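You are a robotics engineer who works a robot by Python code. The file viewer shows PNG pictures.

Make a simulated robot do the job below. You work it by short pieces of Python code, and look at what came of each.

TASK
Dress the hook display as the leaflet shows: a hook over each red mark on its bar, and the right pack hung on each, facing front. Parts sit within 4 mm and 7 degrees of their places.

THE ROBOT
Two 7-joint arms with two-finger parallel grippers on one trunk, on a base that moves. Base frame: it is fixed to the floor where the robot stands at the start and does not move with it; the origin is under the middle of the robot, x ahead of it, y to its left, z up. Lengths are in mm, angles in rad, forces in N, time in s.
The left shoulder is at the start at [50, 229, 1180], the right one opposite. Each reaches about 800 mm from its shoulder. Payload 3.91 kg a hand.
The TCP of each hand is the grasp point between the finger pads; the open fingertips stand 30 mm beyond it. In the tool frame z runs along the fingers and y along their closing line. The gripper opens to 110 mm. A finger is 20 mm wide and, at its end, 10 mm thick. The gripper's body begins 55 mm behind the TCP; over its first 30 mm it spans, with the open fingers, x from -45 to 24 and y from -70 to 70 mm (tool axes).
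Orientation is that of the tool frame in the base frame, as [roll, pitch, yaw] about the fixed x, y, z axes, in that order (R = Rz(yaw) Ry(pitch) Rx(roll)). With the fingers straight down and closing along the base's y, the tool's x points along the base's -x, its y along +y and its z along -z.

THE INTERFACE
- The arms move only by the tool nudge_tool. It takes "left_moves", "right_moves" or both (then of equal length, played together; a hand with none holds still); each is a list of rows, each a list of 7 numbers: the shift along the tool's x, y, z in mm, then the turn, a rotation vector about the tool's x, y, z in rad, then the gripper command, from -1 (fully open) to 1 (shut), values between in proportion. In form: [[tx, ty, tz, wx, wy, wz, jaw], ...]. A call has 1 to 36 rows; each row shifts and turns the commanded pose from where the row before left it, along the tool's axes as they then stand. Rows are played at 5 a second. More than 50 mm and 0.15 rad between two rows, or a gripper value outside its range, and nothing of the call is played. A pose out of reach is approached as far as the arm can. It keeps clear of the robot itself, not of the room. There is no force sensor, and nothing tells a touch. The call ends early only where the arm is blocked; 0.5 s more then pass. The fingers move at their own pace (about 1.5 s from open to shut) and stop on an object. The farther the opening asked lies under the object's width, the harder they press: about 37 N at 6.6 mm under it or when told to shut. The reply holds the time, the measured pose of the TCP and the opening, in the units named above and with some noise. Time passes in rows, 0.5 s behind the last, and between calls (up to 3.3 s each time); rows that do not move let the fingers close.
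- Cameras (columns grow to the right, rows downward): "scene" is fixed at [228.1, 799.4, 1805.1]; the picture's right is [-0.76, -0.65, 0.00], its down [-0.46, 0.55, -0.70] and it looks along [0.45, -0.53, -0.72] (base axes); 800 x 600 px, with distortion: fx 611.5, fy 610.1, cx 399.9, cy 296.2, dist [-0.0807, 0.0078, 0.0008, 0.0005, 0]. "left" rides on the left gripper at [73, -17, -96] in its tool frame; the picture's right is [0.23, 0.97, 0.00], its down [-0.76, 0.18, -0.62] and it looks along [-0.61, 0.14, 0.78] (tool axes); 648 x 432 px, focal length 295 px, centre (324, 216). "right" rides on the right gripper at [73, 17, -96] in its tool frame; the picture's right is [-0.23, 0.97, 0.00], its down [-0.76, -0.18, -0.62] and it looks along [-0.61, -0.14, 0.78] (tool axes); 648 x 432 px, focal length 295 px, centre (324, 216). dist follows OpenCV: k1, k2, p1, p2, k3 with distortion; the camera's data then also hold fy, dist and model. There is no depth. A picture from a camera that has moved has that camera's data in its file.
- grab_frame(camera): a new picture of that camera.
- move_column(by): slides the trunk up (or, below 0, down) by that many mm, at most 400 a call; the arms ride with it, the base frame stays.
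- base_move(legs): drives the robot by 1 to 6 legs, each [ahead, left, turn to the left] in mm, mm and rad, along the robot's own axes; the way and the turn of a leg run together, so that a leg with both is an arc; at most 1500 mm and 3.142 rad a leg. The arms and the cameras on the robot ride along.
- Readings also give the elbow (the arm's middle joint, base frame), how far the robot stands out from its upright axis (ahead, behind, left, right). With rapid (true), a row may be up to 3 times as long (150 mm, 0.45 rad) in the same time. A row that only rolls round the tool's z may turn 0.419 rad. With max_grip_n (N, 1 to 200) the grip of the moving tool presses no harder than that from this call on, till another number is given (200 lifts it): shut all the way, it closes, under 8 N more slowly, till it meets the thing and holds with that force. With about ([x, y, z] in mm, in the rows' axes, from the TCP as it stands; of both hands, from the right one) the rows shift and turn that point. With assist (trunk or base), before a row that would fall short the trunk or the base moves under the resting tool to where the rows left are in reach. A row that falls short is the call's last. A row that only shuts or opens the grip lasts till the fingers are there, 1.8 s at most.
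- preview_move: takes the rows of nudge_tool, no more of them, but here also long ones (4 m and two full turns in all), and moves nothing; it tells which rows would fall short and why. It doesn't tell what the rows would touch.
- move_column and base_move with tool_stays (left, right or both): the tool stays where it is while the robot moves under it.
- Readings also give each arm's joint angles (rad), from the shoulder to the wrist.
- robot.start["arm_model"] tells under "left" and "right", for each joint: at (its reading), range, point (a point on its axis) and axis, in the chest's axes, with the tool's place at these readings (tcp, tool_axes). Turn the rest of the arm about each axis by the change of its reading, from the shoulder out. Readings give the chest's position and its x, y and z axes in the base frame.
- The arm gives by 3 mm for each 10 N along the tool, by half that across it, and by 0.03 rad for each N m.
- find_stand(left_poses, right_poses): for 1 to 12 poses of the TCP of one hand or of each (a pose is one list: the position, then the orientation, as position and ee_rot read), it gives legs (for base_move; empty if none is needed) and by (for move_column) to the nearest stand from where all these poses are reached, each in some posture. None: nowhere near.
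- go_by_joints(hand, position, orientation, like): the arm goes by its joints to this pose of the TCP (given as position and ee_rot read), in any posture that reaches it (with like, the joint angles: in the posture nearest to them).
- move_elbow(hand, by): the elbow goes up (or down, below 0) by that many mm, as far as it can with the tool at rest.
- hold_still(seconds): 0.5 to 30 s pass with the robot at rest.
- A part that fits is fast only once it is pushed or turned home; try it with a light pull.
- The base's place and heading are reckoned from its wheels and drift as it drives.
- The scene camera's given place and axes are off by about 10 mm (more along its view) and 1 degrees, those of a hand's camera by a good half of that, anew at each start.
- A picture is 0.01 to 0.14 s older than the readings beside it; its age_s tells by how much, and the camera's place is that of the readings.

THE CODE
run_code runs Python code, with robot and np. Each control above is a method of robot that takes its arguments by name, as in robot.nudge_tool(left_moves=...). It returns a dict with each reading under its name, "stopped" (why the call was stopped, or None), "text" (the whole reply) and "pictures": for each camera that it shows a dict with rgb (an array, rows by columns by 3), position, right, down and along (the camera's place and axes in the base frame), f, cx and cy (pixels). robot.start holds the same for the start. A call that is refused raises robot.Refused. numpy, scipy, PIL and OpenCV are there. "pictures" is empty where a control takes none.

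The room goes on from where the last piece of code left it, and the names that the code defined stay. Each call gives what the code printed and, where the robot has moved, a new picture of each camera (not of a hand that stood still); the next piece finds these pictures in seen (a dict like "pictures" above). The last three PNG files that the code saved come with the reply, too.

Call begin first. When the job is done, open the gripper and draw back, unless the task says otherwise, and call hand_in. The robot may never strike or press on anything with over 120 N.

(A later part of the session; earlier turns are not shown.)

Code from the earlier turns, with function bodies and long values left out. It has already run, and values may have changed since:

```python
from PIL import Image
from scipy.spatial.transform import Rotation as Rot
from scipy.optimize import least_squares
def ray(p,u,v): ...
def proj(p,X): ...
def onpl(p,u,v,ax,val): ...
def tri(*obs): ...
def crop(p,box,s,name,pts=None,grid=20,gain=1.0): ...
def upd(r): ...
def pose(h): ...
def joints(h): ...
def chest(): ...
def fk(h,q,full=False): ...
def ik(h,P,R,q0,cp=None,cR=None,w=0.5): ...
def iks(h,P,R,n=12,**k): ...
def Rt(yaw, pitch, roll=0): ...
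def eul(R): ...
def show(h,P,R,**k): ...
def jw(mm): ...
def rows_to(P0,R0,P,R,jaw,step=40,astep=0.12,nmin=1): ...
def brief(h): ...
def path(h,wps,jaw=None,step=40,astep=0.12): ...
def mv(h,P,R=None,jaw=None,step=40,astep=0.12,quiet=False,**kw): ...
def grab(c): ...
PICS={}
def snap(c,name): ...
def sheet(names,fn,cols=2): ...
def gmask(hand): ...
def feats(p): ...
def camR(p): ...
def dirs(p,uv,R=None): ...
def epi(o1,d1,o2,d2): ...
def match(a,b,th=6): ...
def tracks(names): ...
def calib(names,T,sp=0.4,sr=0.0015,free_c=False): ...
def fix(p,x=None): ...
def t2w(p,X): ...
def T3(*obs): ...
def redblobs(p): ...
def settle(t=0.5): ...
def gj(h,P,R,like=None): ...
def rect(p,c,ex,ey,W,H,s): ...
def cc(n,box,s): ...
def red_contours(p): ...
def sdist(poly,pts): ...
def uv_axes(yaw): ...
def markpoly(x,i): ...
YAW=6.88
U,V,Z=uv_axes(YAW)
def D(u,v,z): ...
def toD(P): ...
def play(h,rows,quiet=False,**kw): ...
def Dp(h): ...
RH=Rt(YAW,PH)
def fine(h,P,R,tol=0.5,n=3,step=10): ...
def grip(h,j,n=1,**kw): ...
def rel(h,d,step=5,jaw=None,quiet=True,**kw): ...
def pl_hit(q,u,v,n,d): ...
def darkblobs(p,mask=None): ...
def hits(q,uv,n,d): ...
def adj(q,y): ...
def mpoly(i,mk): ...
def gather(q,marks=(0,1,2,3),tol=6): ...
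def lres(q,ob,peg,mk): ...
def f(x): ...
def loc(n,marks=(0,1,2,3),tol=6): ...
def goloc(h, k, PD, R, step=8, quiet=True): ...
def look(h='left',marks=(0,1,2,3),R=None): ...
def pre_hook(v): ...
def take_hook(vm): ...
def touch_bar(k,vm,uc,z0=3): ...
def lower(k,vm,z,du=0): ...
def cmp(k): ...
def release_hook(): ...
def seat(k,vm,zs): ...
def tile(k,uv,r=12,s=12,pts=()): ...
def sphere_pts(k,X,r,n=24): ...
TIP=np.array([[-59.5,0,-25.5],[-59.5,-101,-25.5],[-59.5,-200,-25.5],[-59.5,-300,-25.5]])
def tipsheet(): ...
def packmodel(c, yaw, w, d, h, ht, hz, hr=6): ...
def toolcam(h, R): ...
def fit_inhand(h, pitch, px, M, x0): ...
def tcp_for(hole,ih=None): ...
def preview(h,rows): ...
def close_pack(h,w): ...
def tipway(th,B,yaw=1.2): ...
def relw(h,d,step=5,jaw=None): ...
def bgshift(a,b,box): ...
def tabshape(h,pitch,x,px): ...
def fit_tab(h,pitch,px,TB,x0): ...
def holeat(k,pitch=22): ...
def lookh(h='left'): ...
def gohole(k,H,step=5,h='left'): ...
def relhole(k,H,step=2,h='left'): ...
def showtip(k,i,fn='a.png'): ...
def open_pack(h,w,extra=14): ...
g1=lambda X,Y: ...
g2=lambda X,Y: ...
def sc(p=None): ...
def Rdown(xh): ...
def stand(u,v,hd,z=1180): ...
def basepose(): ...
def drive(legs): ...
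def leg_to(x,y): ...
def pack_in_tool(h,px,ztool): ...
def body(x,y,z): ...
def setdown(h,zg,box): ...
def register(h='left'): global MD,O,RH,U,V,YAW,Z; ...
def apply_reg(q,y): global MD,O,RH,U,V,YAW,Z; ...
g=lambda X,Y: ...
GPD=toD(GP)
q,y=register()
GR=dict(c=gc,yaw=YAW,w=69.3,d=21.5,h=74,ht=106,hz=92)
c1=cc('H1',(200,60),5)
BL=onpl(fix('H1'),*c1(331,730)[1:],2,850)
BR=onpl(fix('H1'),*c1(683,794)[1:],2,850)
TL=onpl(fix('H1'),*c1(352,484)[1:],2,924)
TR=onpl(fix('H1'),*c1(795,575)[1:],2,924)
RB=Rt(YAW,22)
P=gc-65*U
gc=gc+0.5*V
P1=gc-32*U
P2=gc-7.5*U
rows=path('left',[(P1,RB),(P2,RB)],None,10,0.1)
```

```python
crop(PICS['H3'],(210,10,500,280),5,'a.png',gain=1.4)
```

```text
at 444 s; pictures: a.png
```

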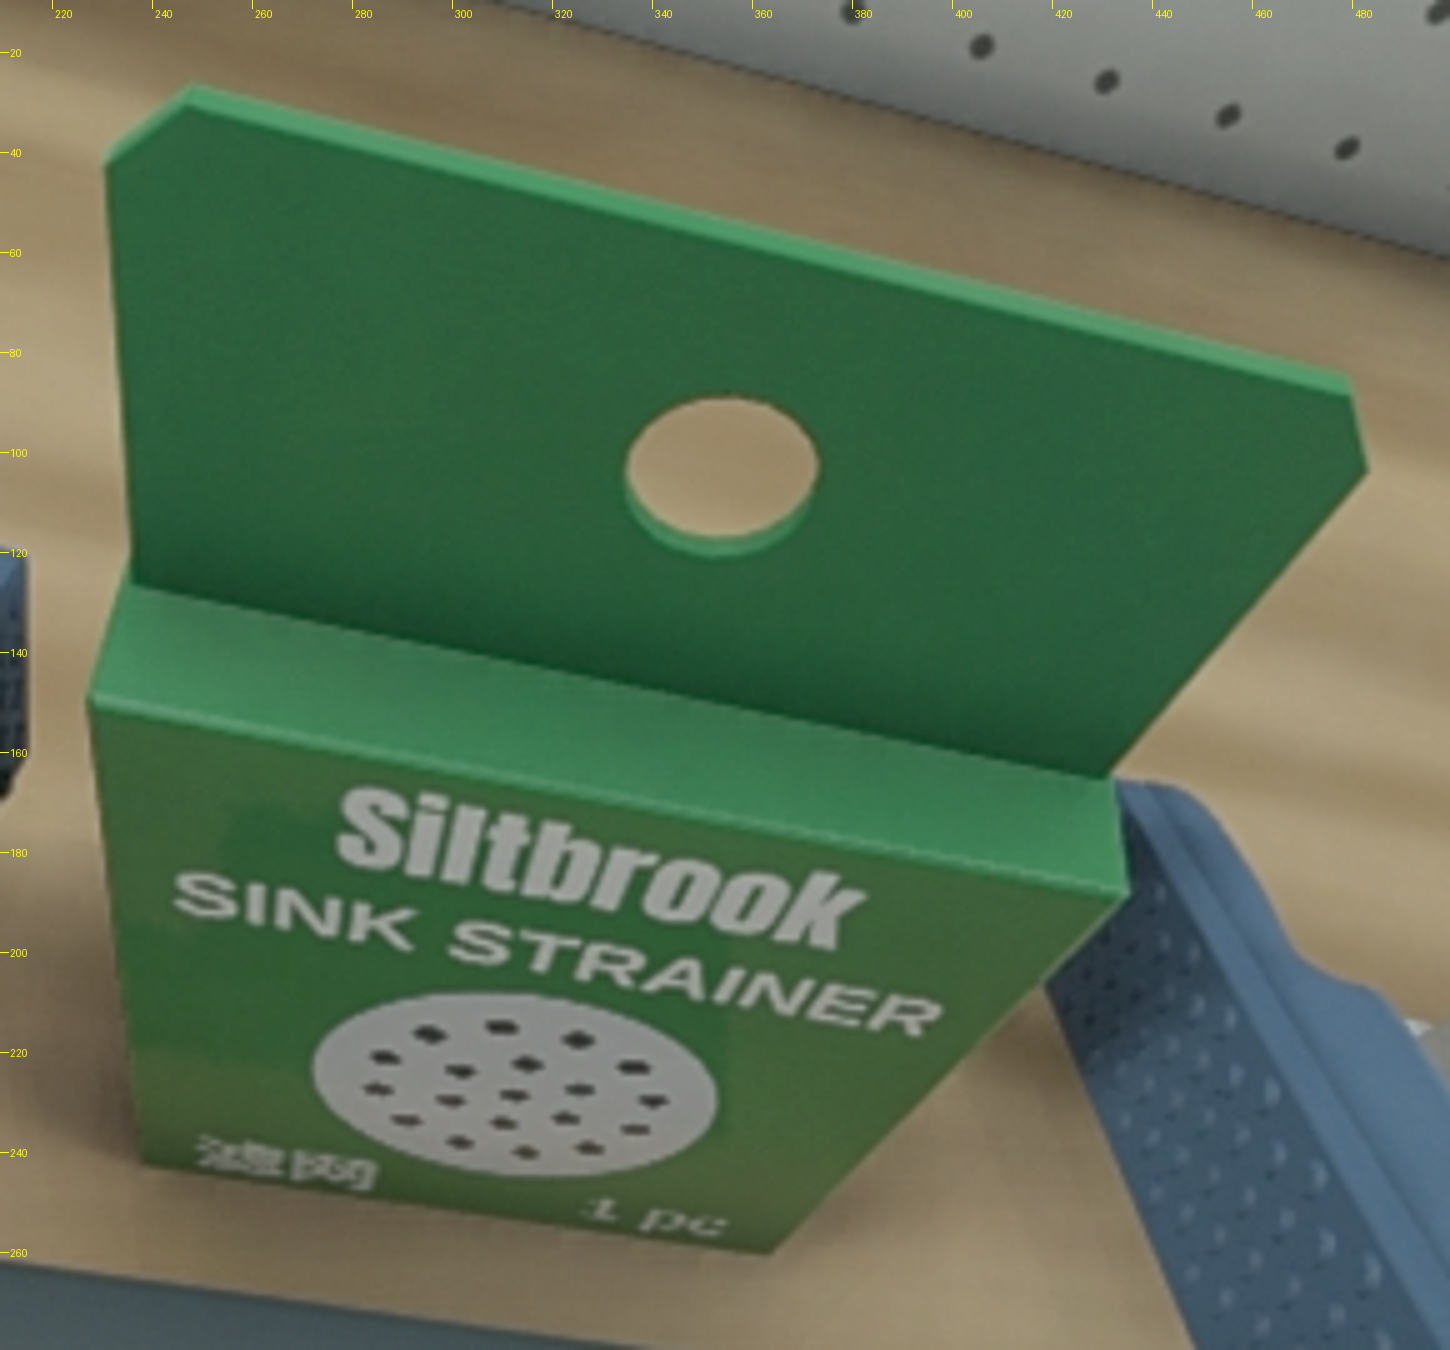

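```python
c3=cc('H3',(210,10),5);f_=lambda L:[c3(*x)[1:] for x in L]
x=fit_inhand('left',22,f_([(88,702),(1130,895),(142,1163),(772,1254),(722,476),(131,583),(1108,779)]),GR,[8,0,37])
TBpx=f_([(105,166),(186,104),(1352,396),(1368,471),(722,476)])
TB=tabshape('left',22,x,TBpx);print(TB)
```

```text
hole rel tcp [10.17, 0.85, 37.57] rot [ 1.4 -1.5  8.4] d,h,hz,inset [21.6 74.5 18.2  0.5] res [ 0.  -0.3 -0.2  0.2  0.1  0.1  0.3 -0.   0.2  0.1 -0.1  0.  -0.1 -0.1]
[[ -0.8  34.    9.8]
 [ -0.8  30.1  13.7]
 [ -0.8 -30.1  13.6]
 [ -0.8 -34.    9.7]
 [ -0.8   0.1   0. ]]
at 444 s; pictures: none, as the robot has not moved
```

```python
rel('left',[2,0.8,0.3],step=2)
close_pack('left',69.3)
snap('left','H4')
rel('left',[0,0,10],step=4)
settle(0.5)
snap('left','H5')
crop(PICS['H5'],(210,10,500,280),5,'a.png',gain=1.4)
im=np.hstack([PICS['H4']['rgb'][:300,190:510],PICS['H5']['rgb'][:300,190:510]]);Image.fromarray(im).resize((1600,750)).save('b.png')
```

```text
rel [2, 0.8, 0.3] -> [-177.9  -81.6 -213.4] open 96.5
t 447.5 left P [571.8 417.5 905.6] z [0.918, 0.126, -0.376] y [0.136, -0.991, -0.0] open 64.7 q [1.49, 1.0, -2.12, 1.65, -0.28, -0.64, -1.06] elb [177.0, 507.7, 1152.5] chest [16.0, -2.2, 1175.6]
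rel [0, 0, 10] -> [-178.3  -81.8 -202.7] open 64.7
at 449 s; pictures: scene, left, a.png, b.png
```

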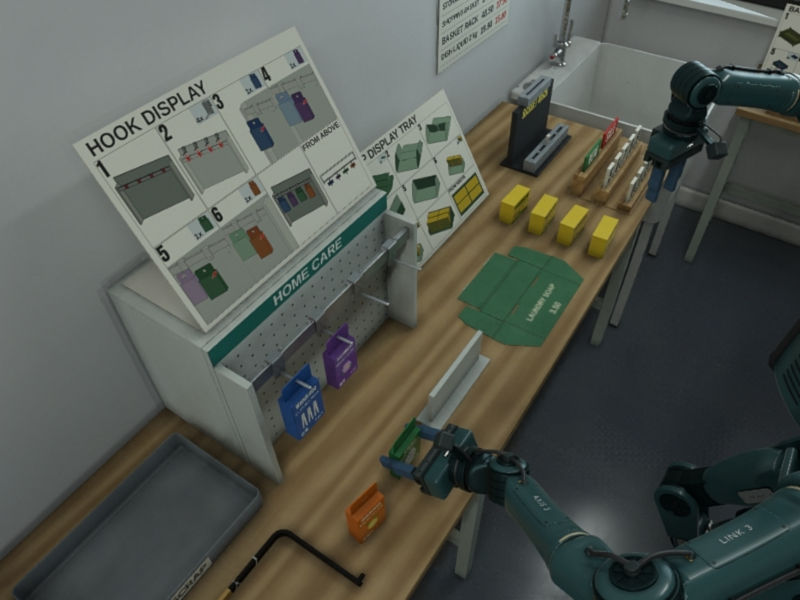

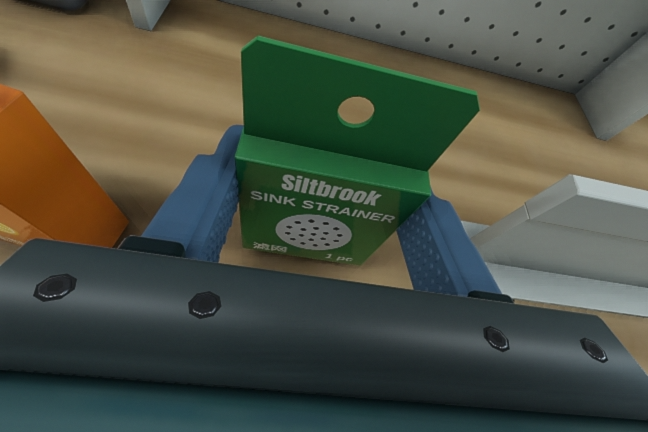

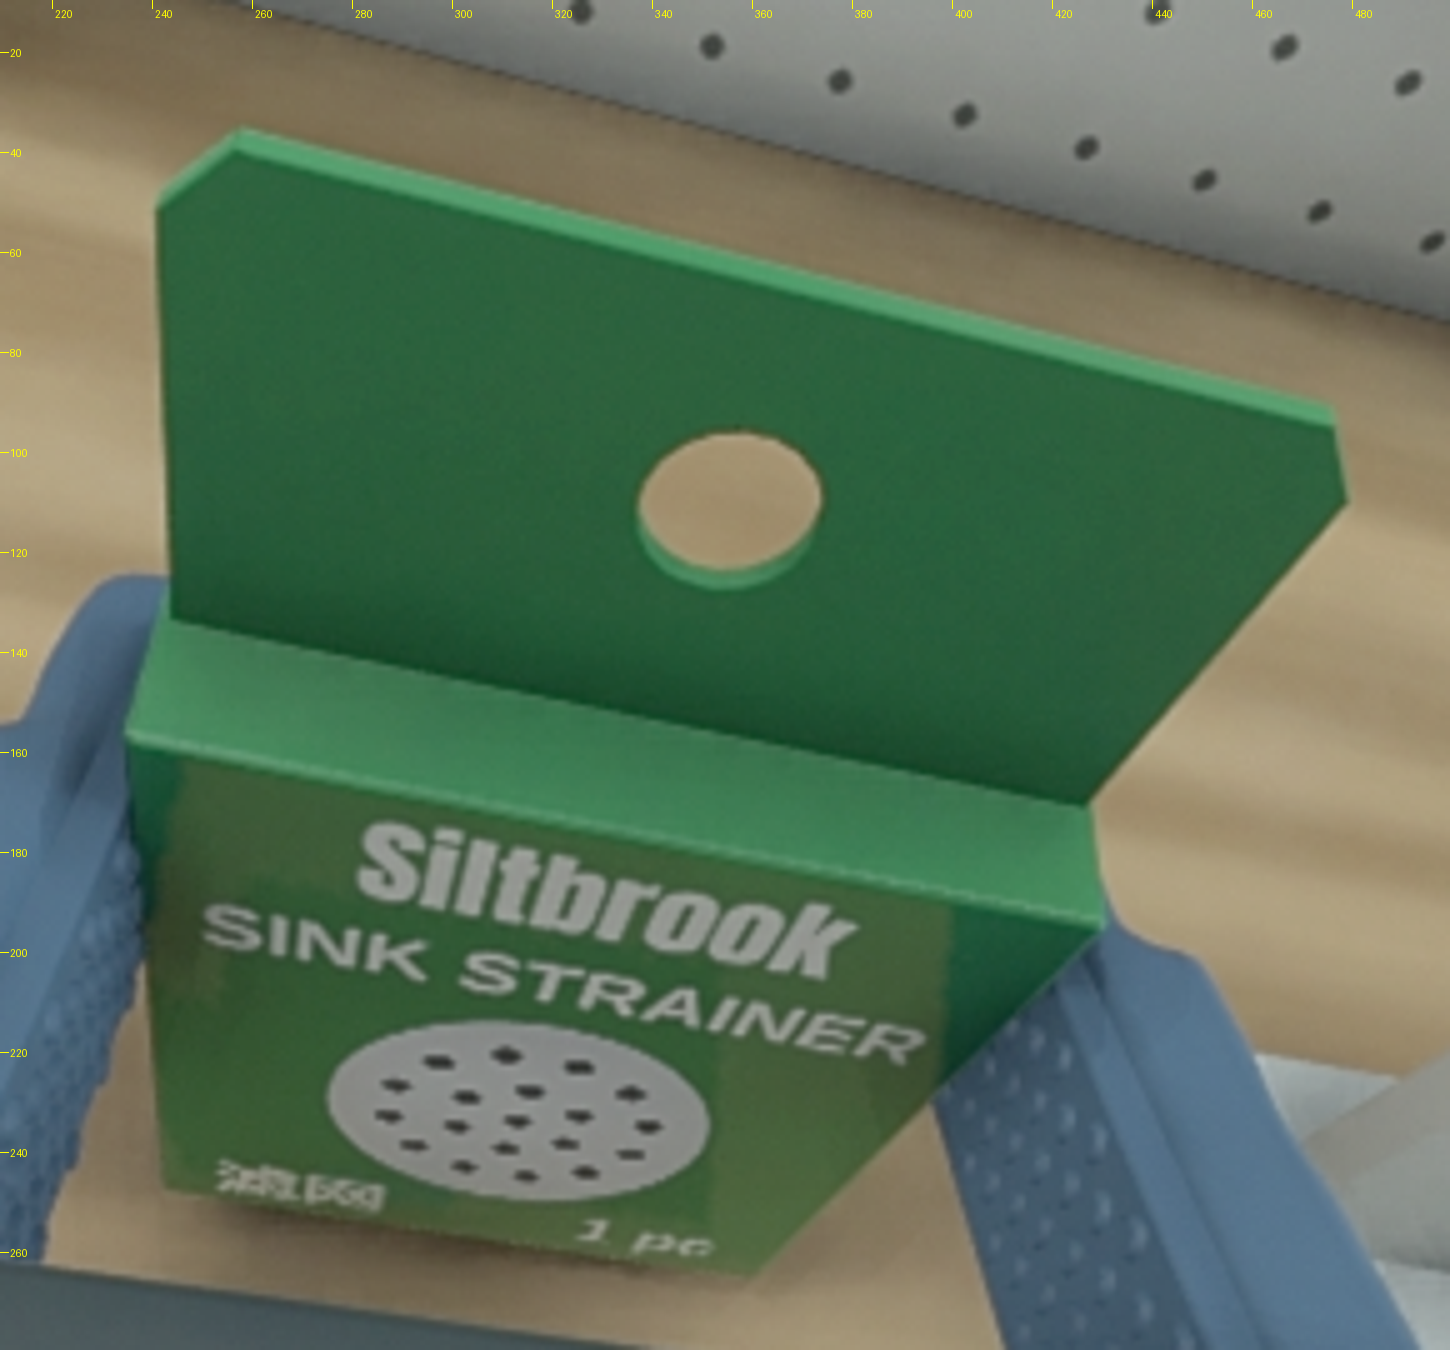

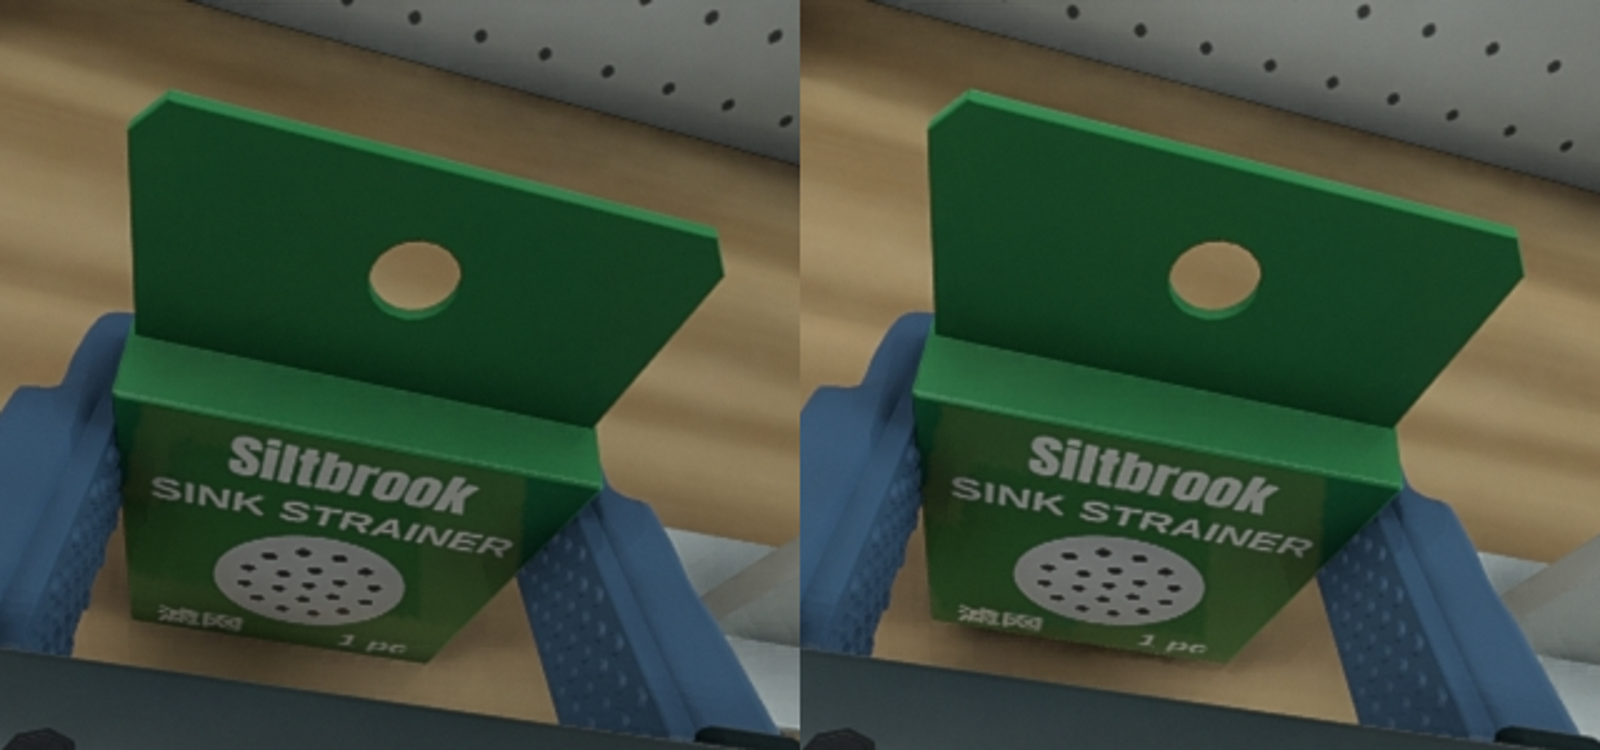

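```python
def fit_tab2(h,pitch,px,TB,x0):
    q=toolcam(h,Rt(0,pitch));P=np.array(px)
    f=lambda x:np.r_[(proj(q,(TB*[1,x[6],1])@Rot.from_rotvec(x[3:6]).as_matrix().T+x[:3])-P).ravel()/.5,x[3:6]/0.01,(x[6]-1)/0.1]
    s=least_squares(f,np.r_[x0,0,0,0,1]);print('hole rel tcp',np.round(s.x[:3],2).tolist(),'rot',1000*s.x[3:6],'scale %.3f'%s.x[6],'res',s.fun[:-4]*.5);return s.x
c5=cc('H5',(210,10),5);f_=lambda L:[c5(*x)[1:] for x in L]
R_=Rot.from_rotvec(x[3:6]).as_matrix()
M7=tabshape('left',22,x,[c3(*t)[1:] for t in [(131,583),(1108,779)]])
hb,hz,d_=x[7],x[8],x[6];w=69.3
MOD=np.vstack([TB,M7,[[-d_/2,w/2,-hz],[-d_/2,-w/2,-hz],[-d_/2,w/2,-hz-hb],[-d_/2,-w/2,-hz-hb]]])
IH=fit_tab2('left',22,f_([(157,211),(235,150),(1334,428),(1348,503),(730,511),(170,618),(1087,806),(125,736),(1107,925),(166,1188),(755,1278)]),MOD,[8,0,37])
fit_tab('left',22,f_([(157,211),(235,150),(1334,428),(1348,503),(730,511)]),TB,[8,0,37])
```

```text
hole rel tcp [7.9, 0.21, 37.25] rot [ 2.3  1.1 -1.1] scale 0.935 res [-0.  -0.1 -0.  -0.2 -0.1  0.  -0.3 -0.2  0.  -0.1 -0.1  0.   0.2  0.2  0.4  0.3  0.   0.3 -0.4 -0.1  0.4 -0.3]
hole rel tcp [12.15, -0.9, 34.13] rot [ 2.8 17.2 -0.2] res [-0.3 -0.2 -0.2  0.7 -0.3  0.7  0.2 -0.1  0.8 -1.3]
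at 449 s; pictures: none, as the robot has not moved
```

```python
vh=TIP[2][1]
rows=path('left',[(D(-150,-84,-150),RH),(D(-130,-90,-90),RH),(D(*tcp_for([-107,vh,-26.8])),RH)],None,15,0.1)
preview('left',rows);play('left',rows)
k=lookh()
showtip(k,2)
```

```text
every row is in reach
t 452.9 left P [ 650.4  308.  1054.3] z [0.92, 0.134, -0.368] y [0.142, -0.99, -0.005] open 64.7 q [1.82, 0.71, -2.09, 1.64, 0.35, -0.79, -1.43] elb [248.1, 452.3, 1227.0] chest [16.8, -1.5, 1178.7]
loc holes 34 marks 0 med 0.14 corr [-0.9  0.3 -0.9 -0.7 -0.2 -0.8] tcp [-114.76, -199.71, -64.81]
   rot err mrad [6.9 7.7 0.3] reading [-115.1 -201.   -64.6]
   HOLE [-107.15, -199.56, -27.5]
at 453 s; pictures: scene, left, a.png
```

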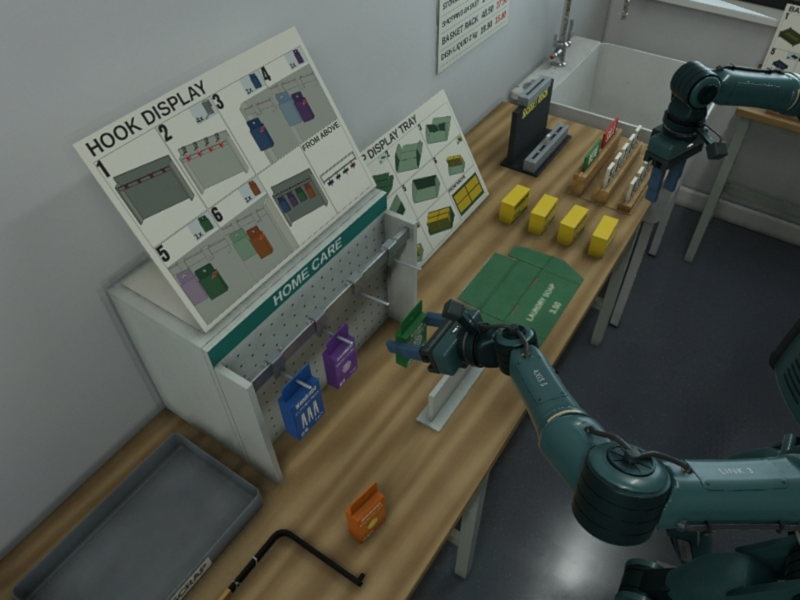

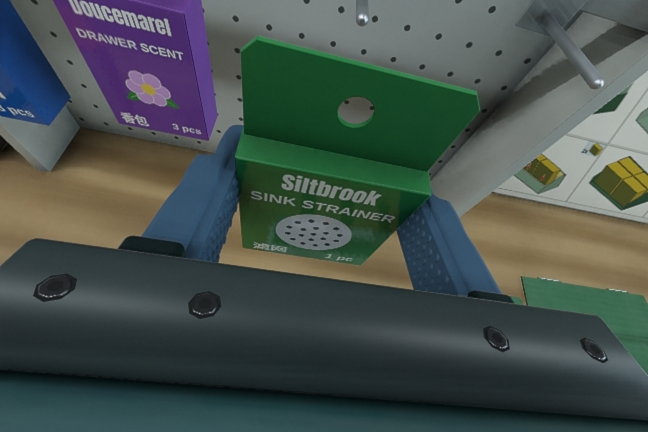

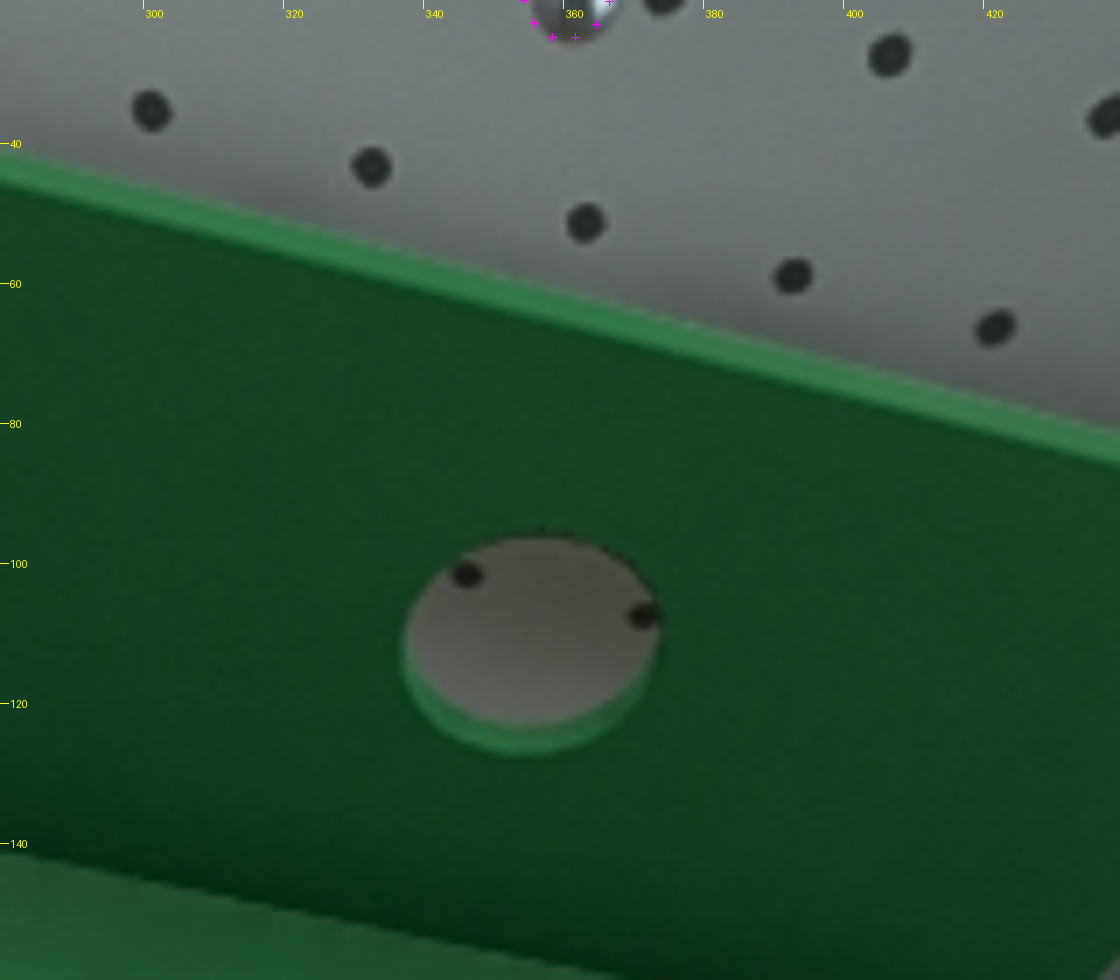

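```python
k=gohole(k,[-76,vh,-26.8],8)
k=relhole(k,[-66,vh,-26.8],3)
showtip(k,2)
```

```text
loc holes 29 marks 0 med 0.15 corr [ 1.6  2.  -0.5 -0.8 -1.8 -0.2] tcp [-83.83, -199.88, -63.87]
   rot err mrad [-3.9  0.8 -0.7] reading [ -85.3 -201.9  -64. ]
   HOLE [-75.97, -199.62, -26.61]
rel [9.97, -0.18, -0.19] -> [ -76.  -201.5  -63.6] open 64.7
loc holes 34 marks 0 med 0.12 corr [ 0.6  2.2  0.1 -1.1 -1.8 -0.3] tcp [-74.94, -200.09, -64.47]
   rot err mrad [-4.2  0.1 -0.6] reading [ -76.  -201.5  -63.6]
   HOLE [-67.05, -199.83, -27.22]
at 455 s; pictures: scene, left, a.png
```

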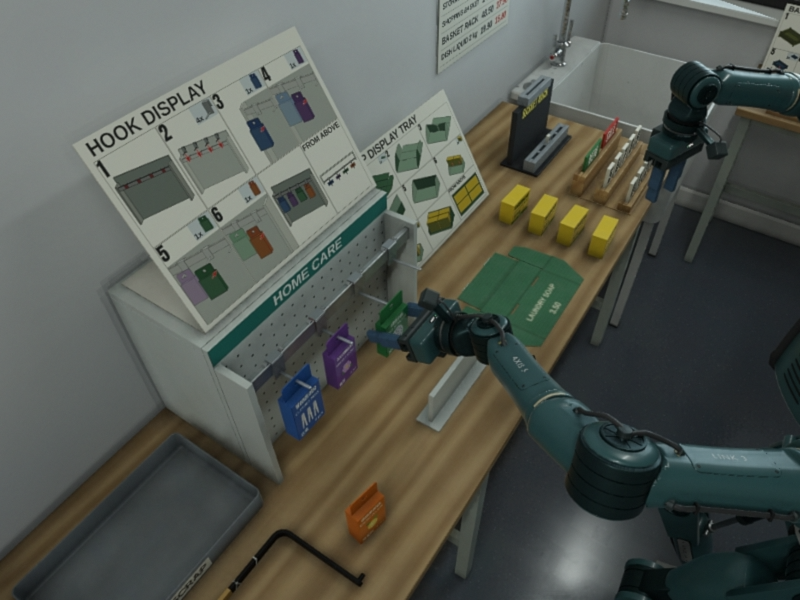

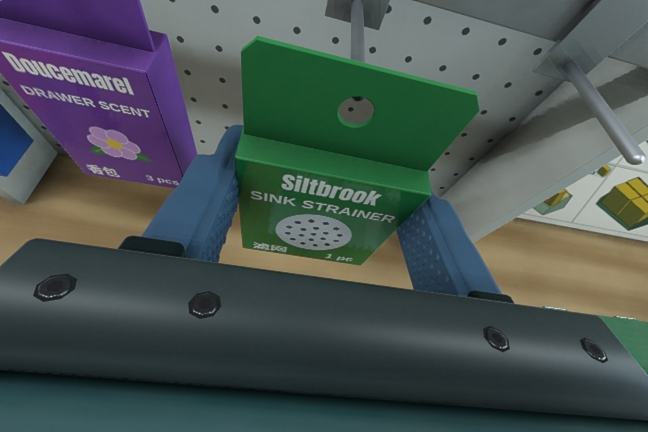

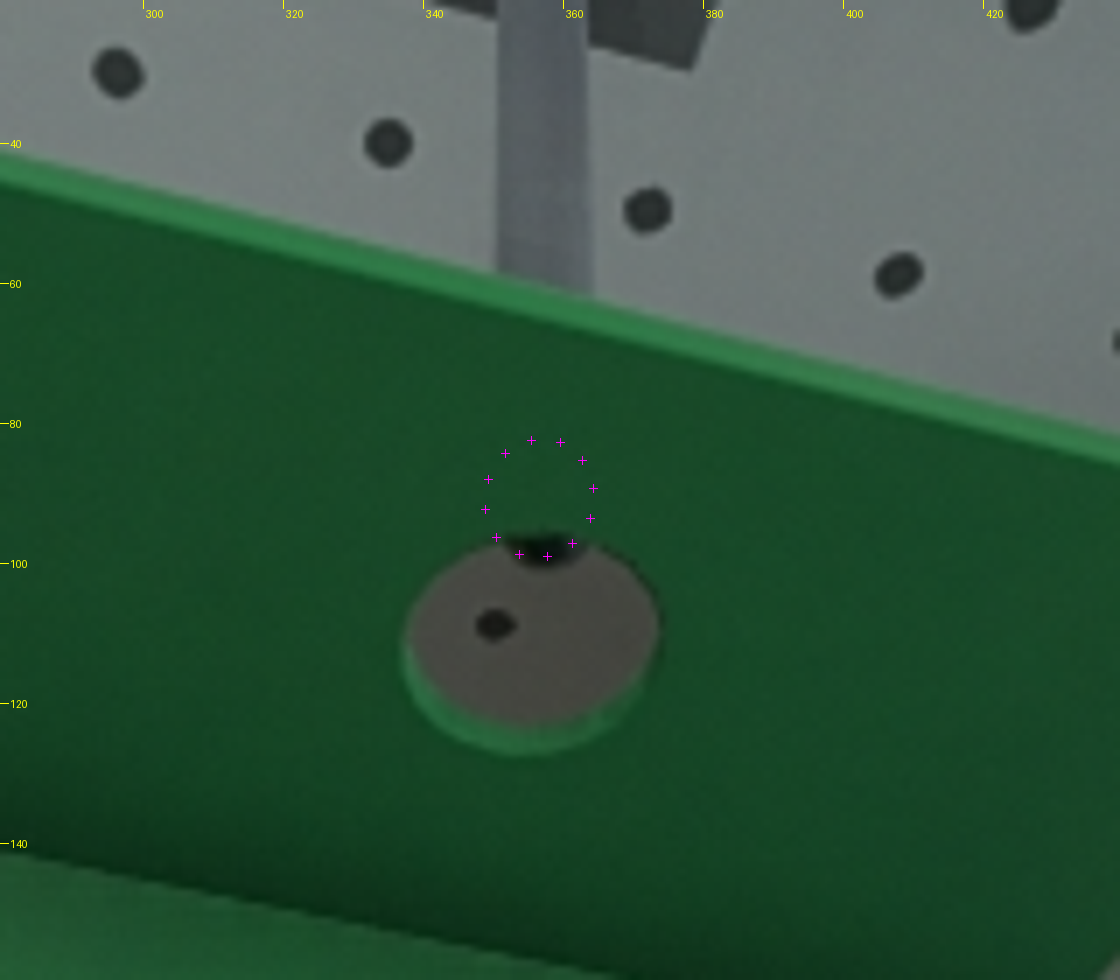

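```python
k=relhole(k,[-55,vh-0.2,-27.3],2)
showtip(k,2)
```

```text
rel [12.05, -0.17, -0.08] -> [ -63.6 -201.5  -63.7] open 64.7
loc holes 25 marks 0 med 0.13 corr [ 0.3  1.6 -0.7 -1.6  0.3  0. ] tcp [-62.36, -200.18, -63.96]
   rot err mrad [-3.3 -0.3 -0.7] reading [ -63.6 -201.5  -63.7]
   HOLE [-54.46, -199.92, -26.72]
at 457 s; pictures: scene, left, a.png
```

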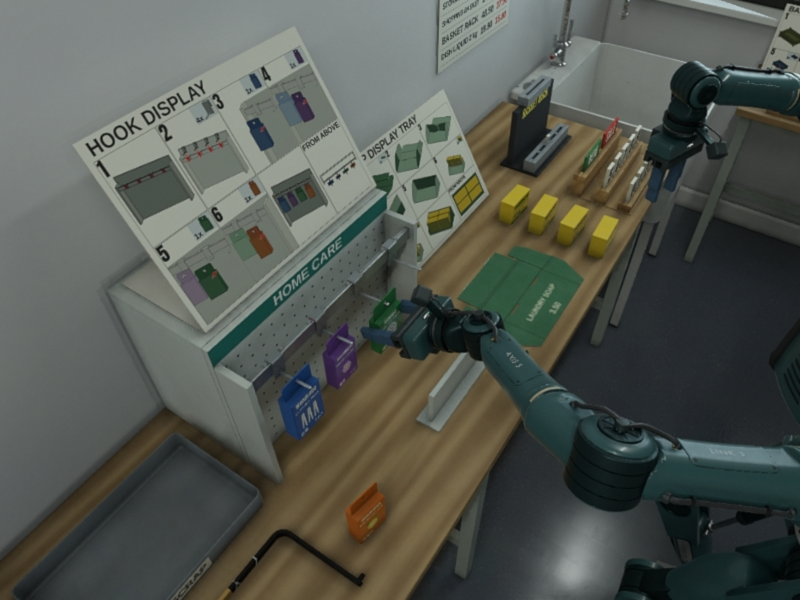

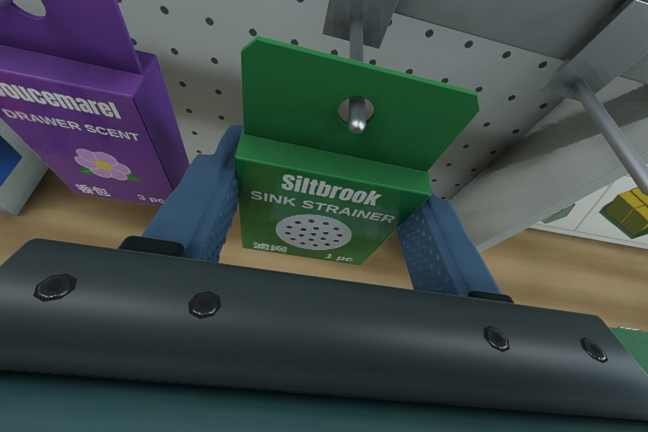

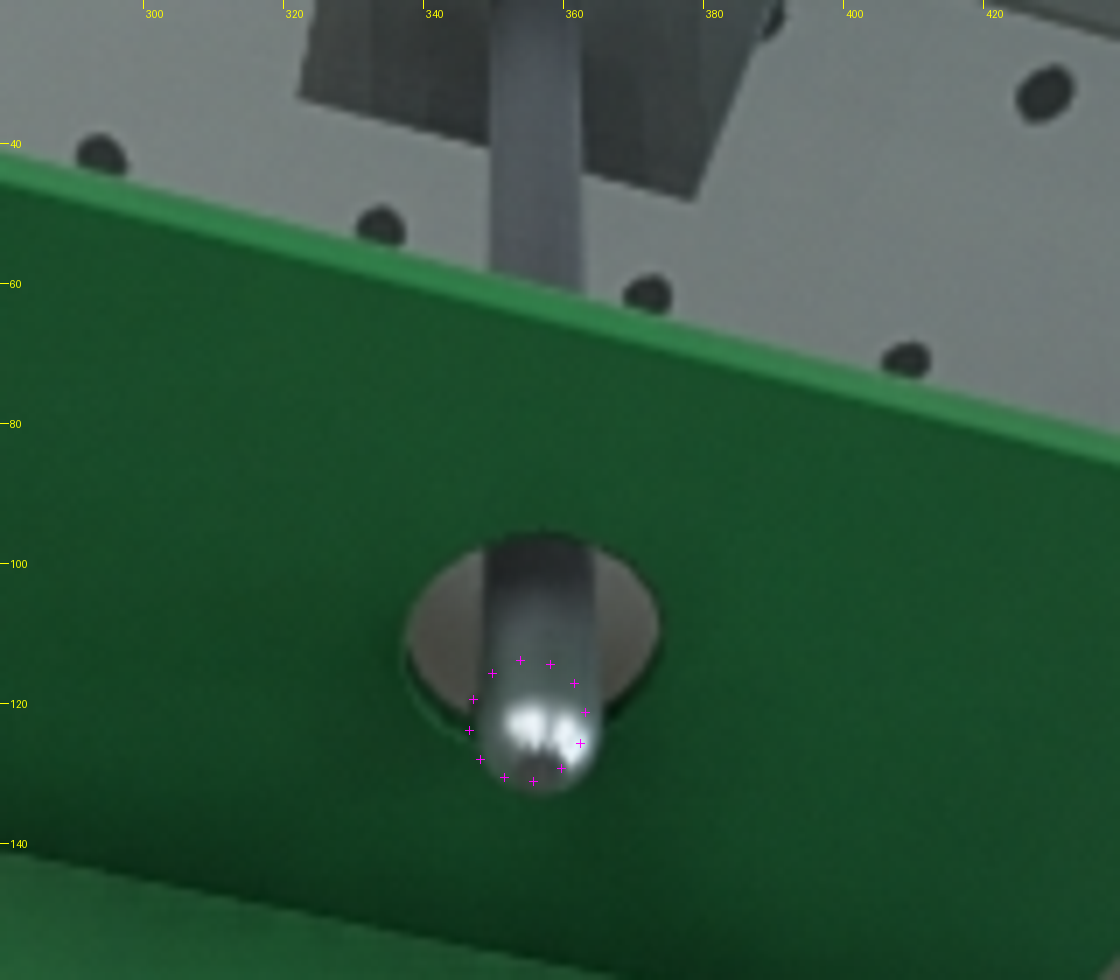

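```python
k=relhole(k,[-31.8,vh-0.3,-28.8],3)
k=relhole(k,[-31.8,vh-0.3,-31.4],1.5)
showtip(k,2)
```

```text
rel [22.66, -0.18, -2.08] -> [ -40.6 -201.6  -66.2] open 64.7
loc holes 26 marks 0 med 0.39 corr [ 1.2  1.3  0.4 -1.6  0.5  1.6] tcp [-40.11, -200.03, -66.17]
   rot err mrad [-2.3 -1.9 -0.7] reading [ -40.6 -201.6  -66.2]
   HOLE [-32.14, -199.78, -28.93]
rel [0.34, -0.32, -2.47] -> [ -39.1 -203.4  -68.3] open 64.7
loc holes 28 marks 0 med 0.24 corr [ 1.5  1.1 -0.3 -0.3 -1.6  1.7] tcp [-39.52, -200.91, -69.07]
   rot err mrad [-2.6  1.2 -0.3] reading [ -39.1 -203.4  -68.3]
   HOLE [-31.67, -200.68, -31.8]
at 460 s; pictures: scene, left, a.png
```

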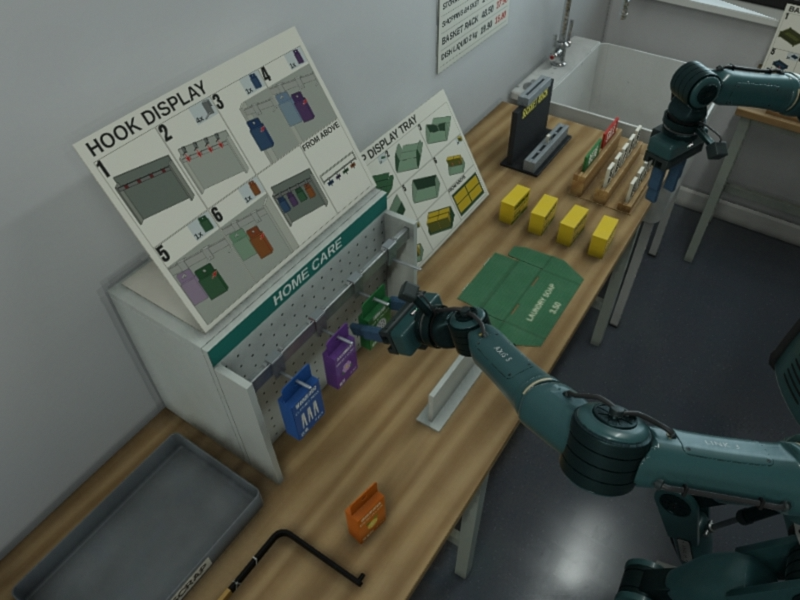

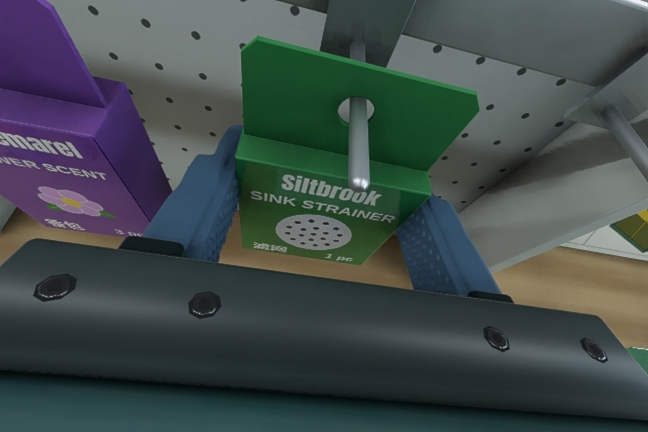

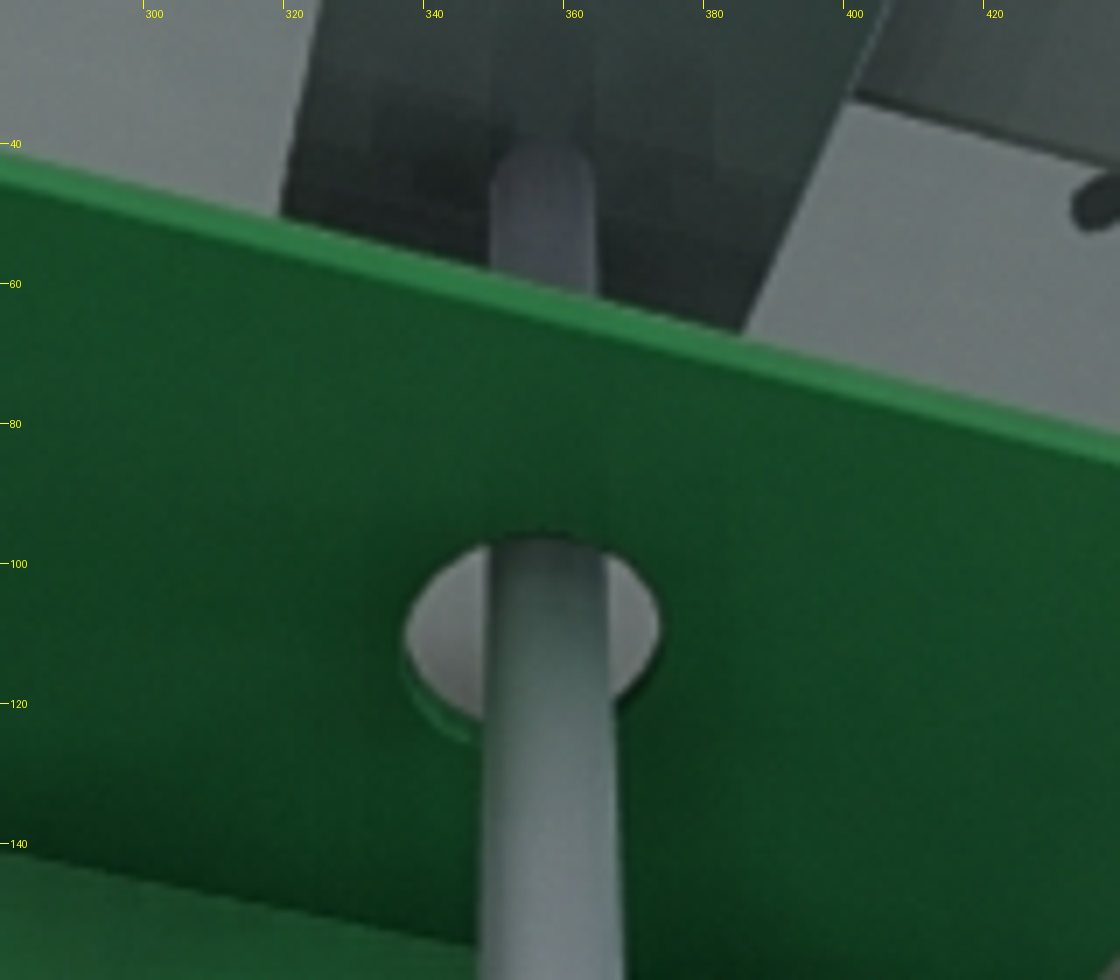

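```python
open_pack('left',69.3,extra=12)
settle(1.0)
k=lookh()
crop(k,(210,10,500,280),5,'a.png',gain=1.4)
```

```text
loc holes 25 marks 0 med 0.14 corr [ 1.7  1.4 -0.2 -0.9 -0.7  0.9] tcp [-39.77, -200.41, -69.01]
   rot err mrad [-3.3  0.5 -1.1] reading [ -39.5 -203.1  -68.3]
   HOLE [-31.89, -200.13, -31.76]
at 464 s; pictures: scene, left, a.png
```

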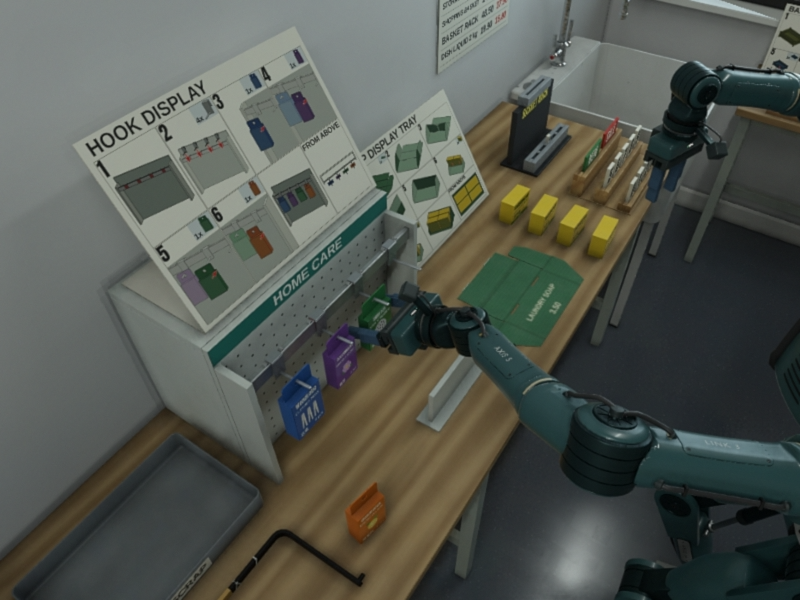

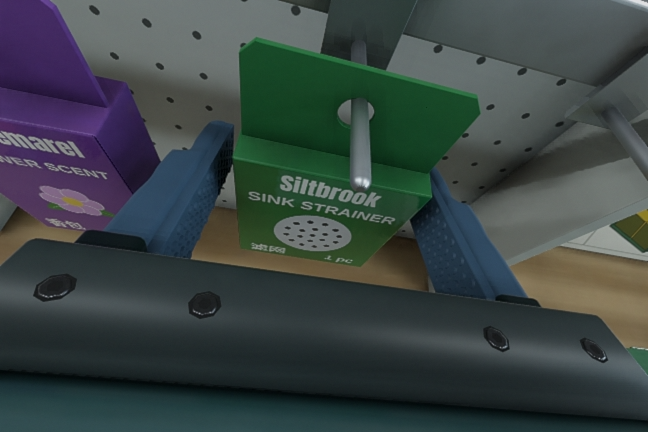

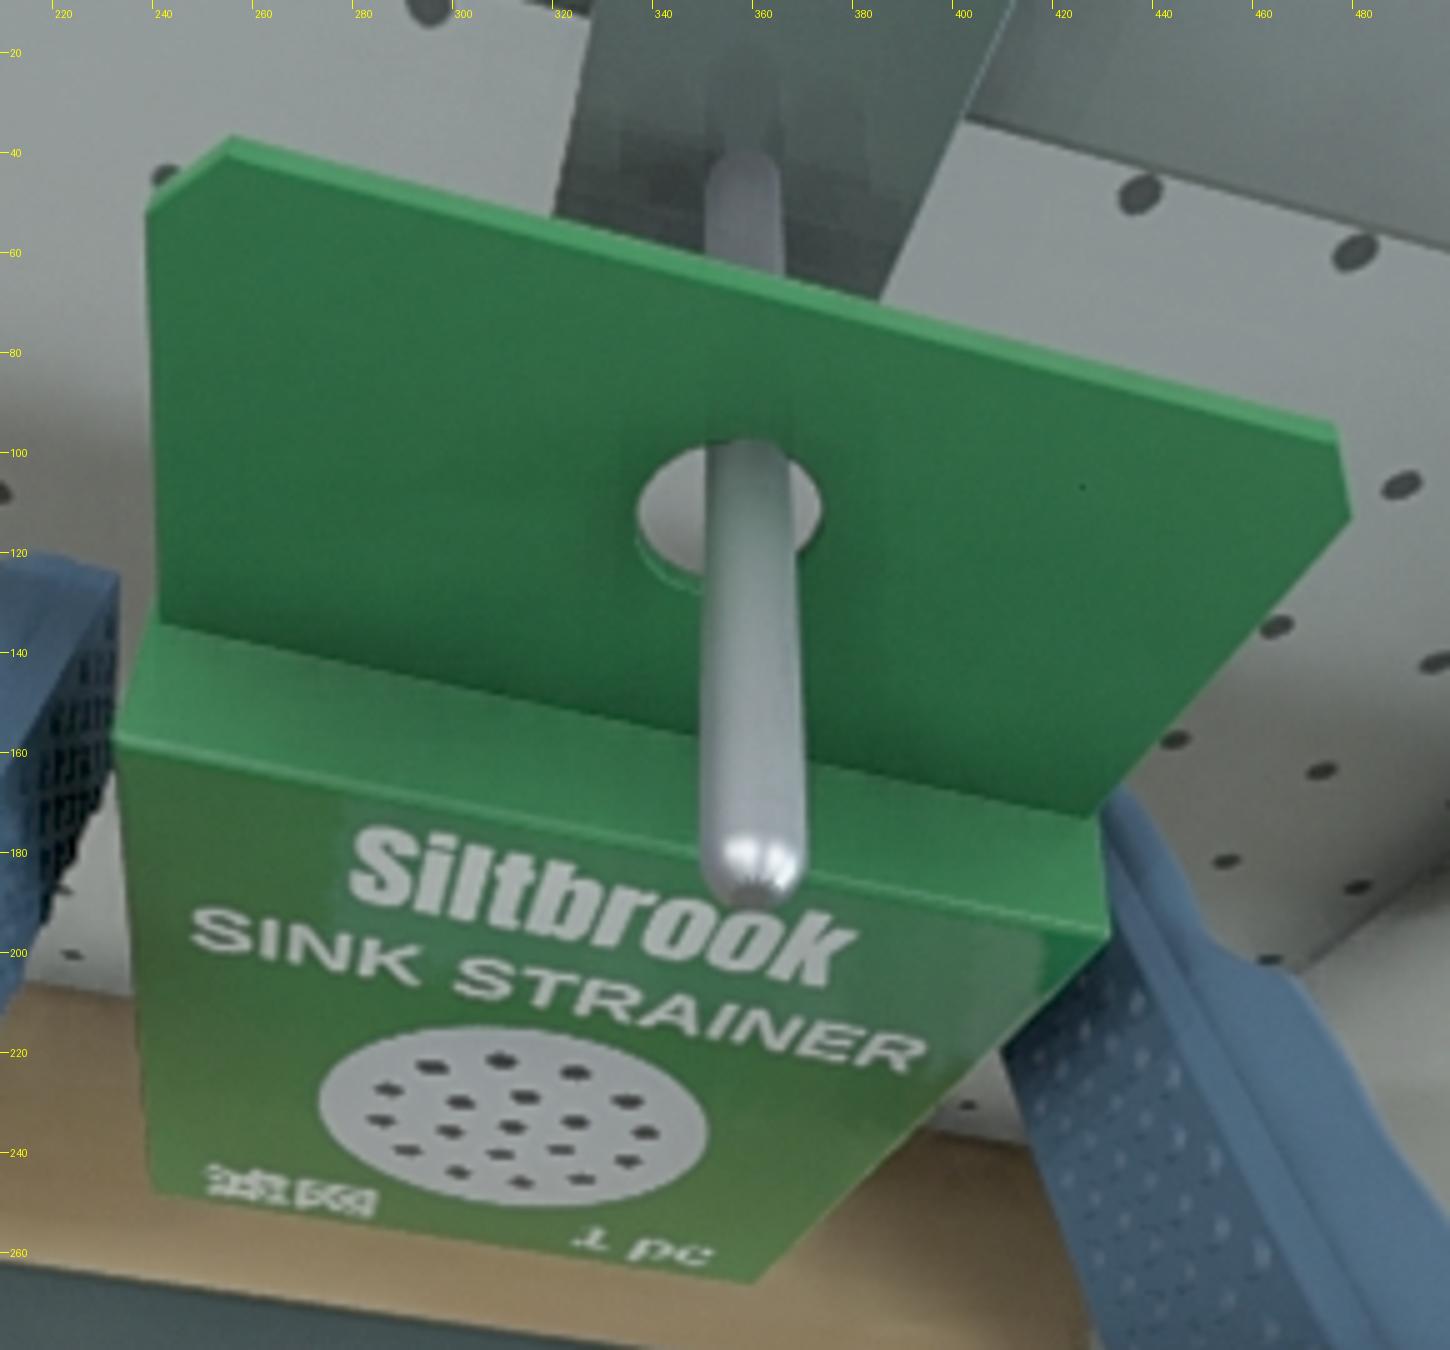

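```python
c6=cc(k['name'],(210,10),5);f_=lambda L:[c6(*x)[1:] for x in L]
xg=fit_tab2('left',22,f_([(146,216),(226,156),(1337,445),(1352,519),(729,519),(161,623),(1091,817),(114,738),(1109,938),(153,1193),(754,1285)]),MOD,[8,0,37])
settle(10)
k2=lookh()
crop(k2,(210,10,500,280),5,'a.png',gain=1.4)
```

```text
hole rel tcp [7.68, 0.15, 36.74] rot [ 8.   5.3 -4. ] scale 0.952 res [ 0.2 -0.1  0.  -0.2  0.1 -0.1 -0.3 -0.2 -0.1  0.2 -0.4 -0.2 -0.   0.4  0.3  0.6  0.2 -0.  -0.1 -0.3  0.3 -0.1]
loc holes 25 marks 0 med 0.11 corr [ 1.6  1.4 -0.2 -0.9 -0.7  0.9] tcp [-39.78, -200.4, -69.02]
   rot err mrad [-3.3  0.5 -1.1] reading [ -39.5 -203.1  -68.3]
   HOLE [-31.9, -200.13, -31.76]
at 474 s; pictures: scene, a.png
```

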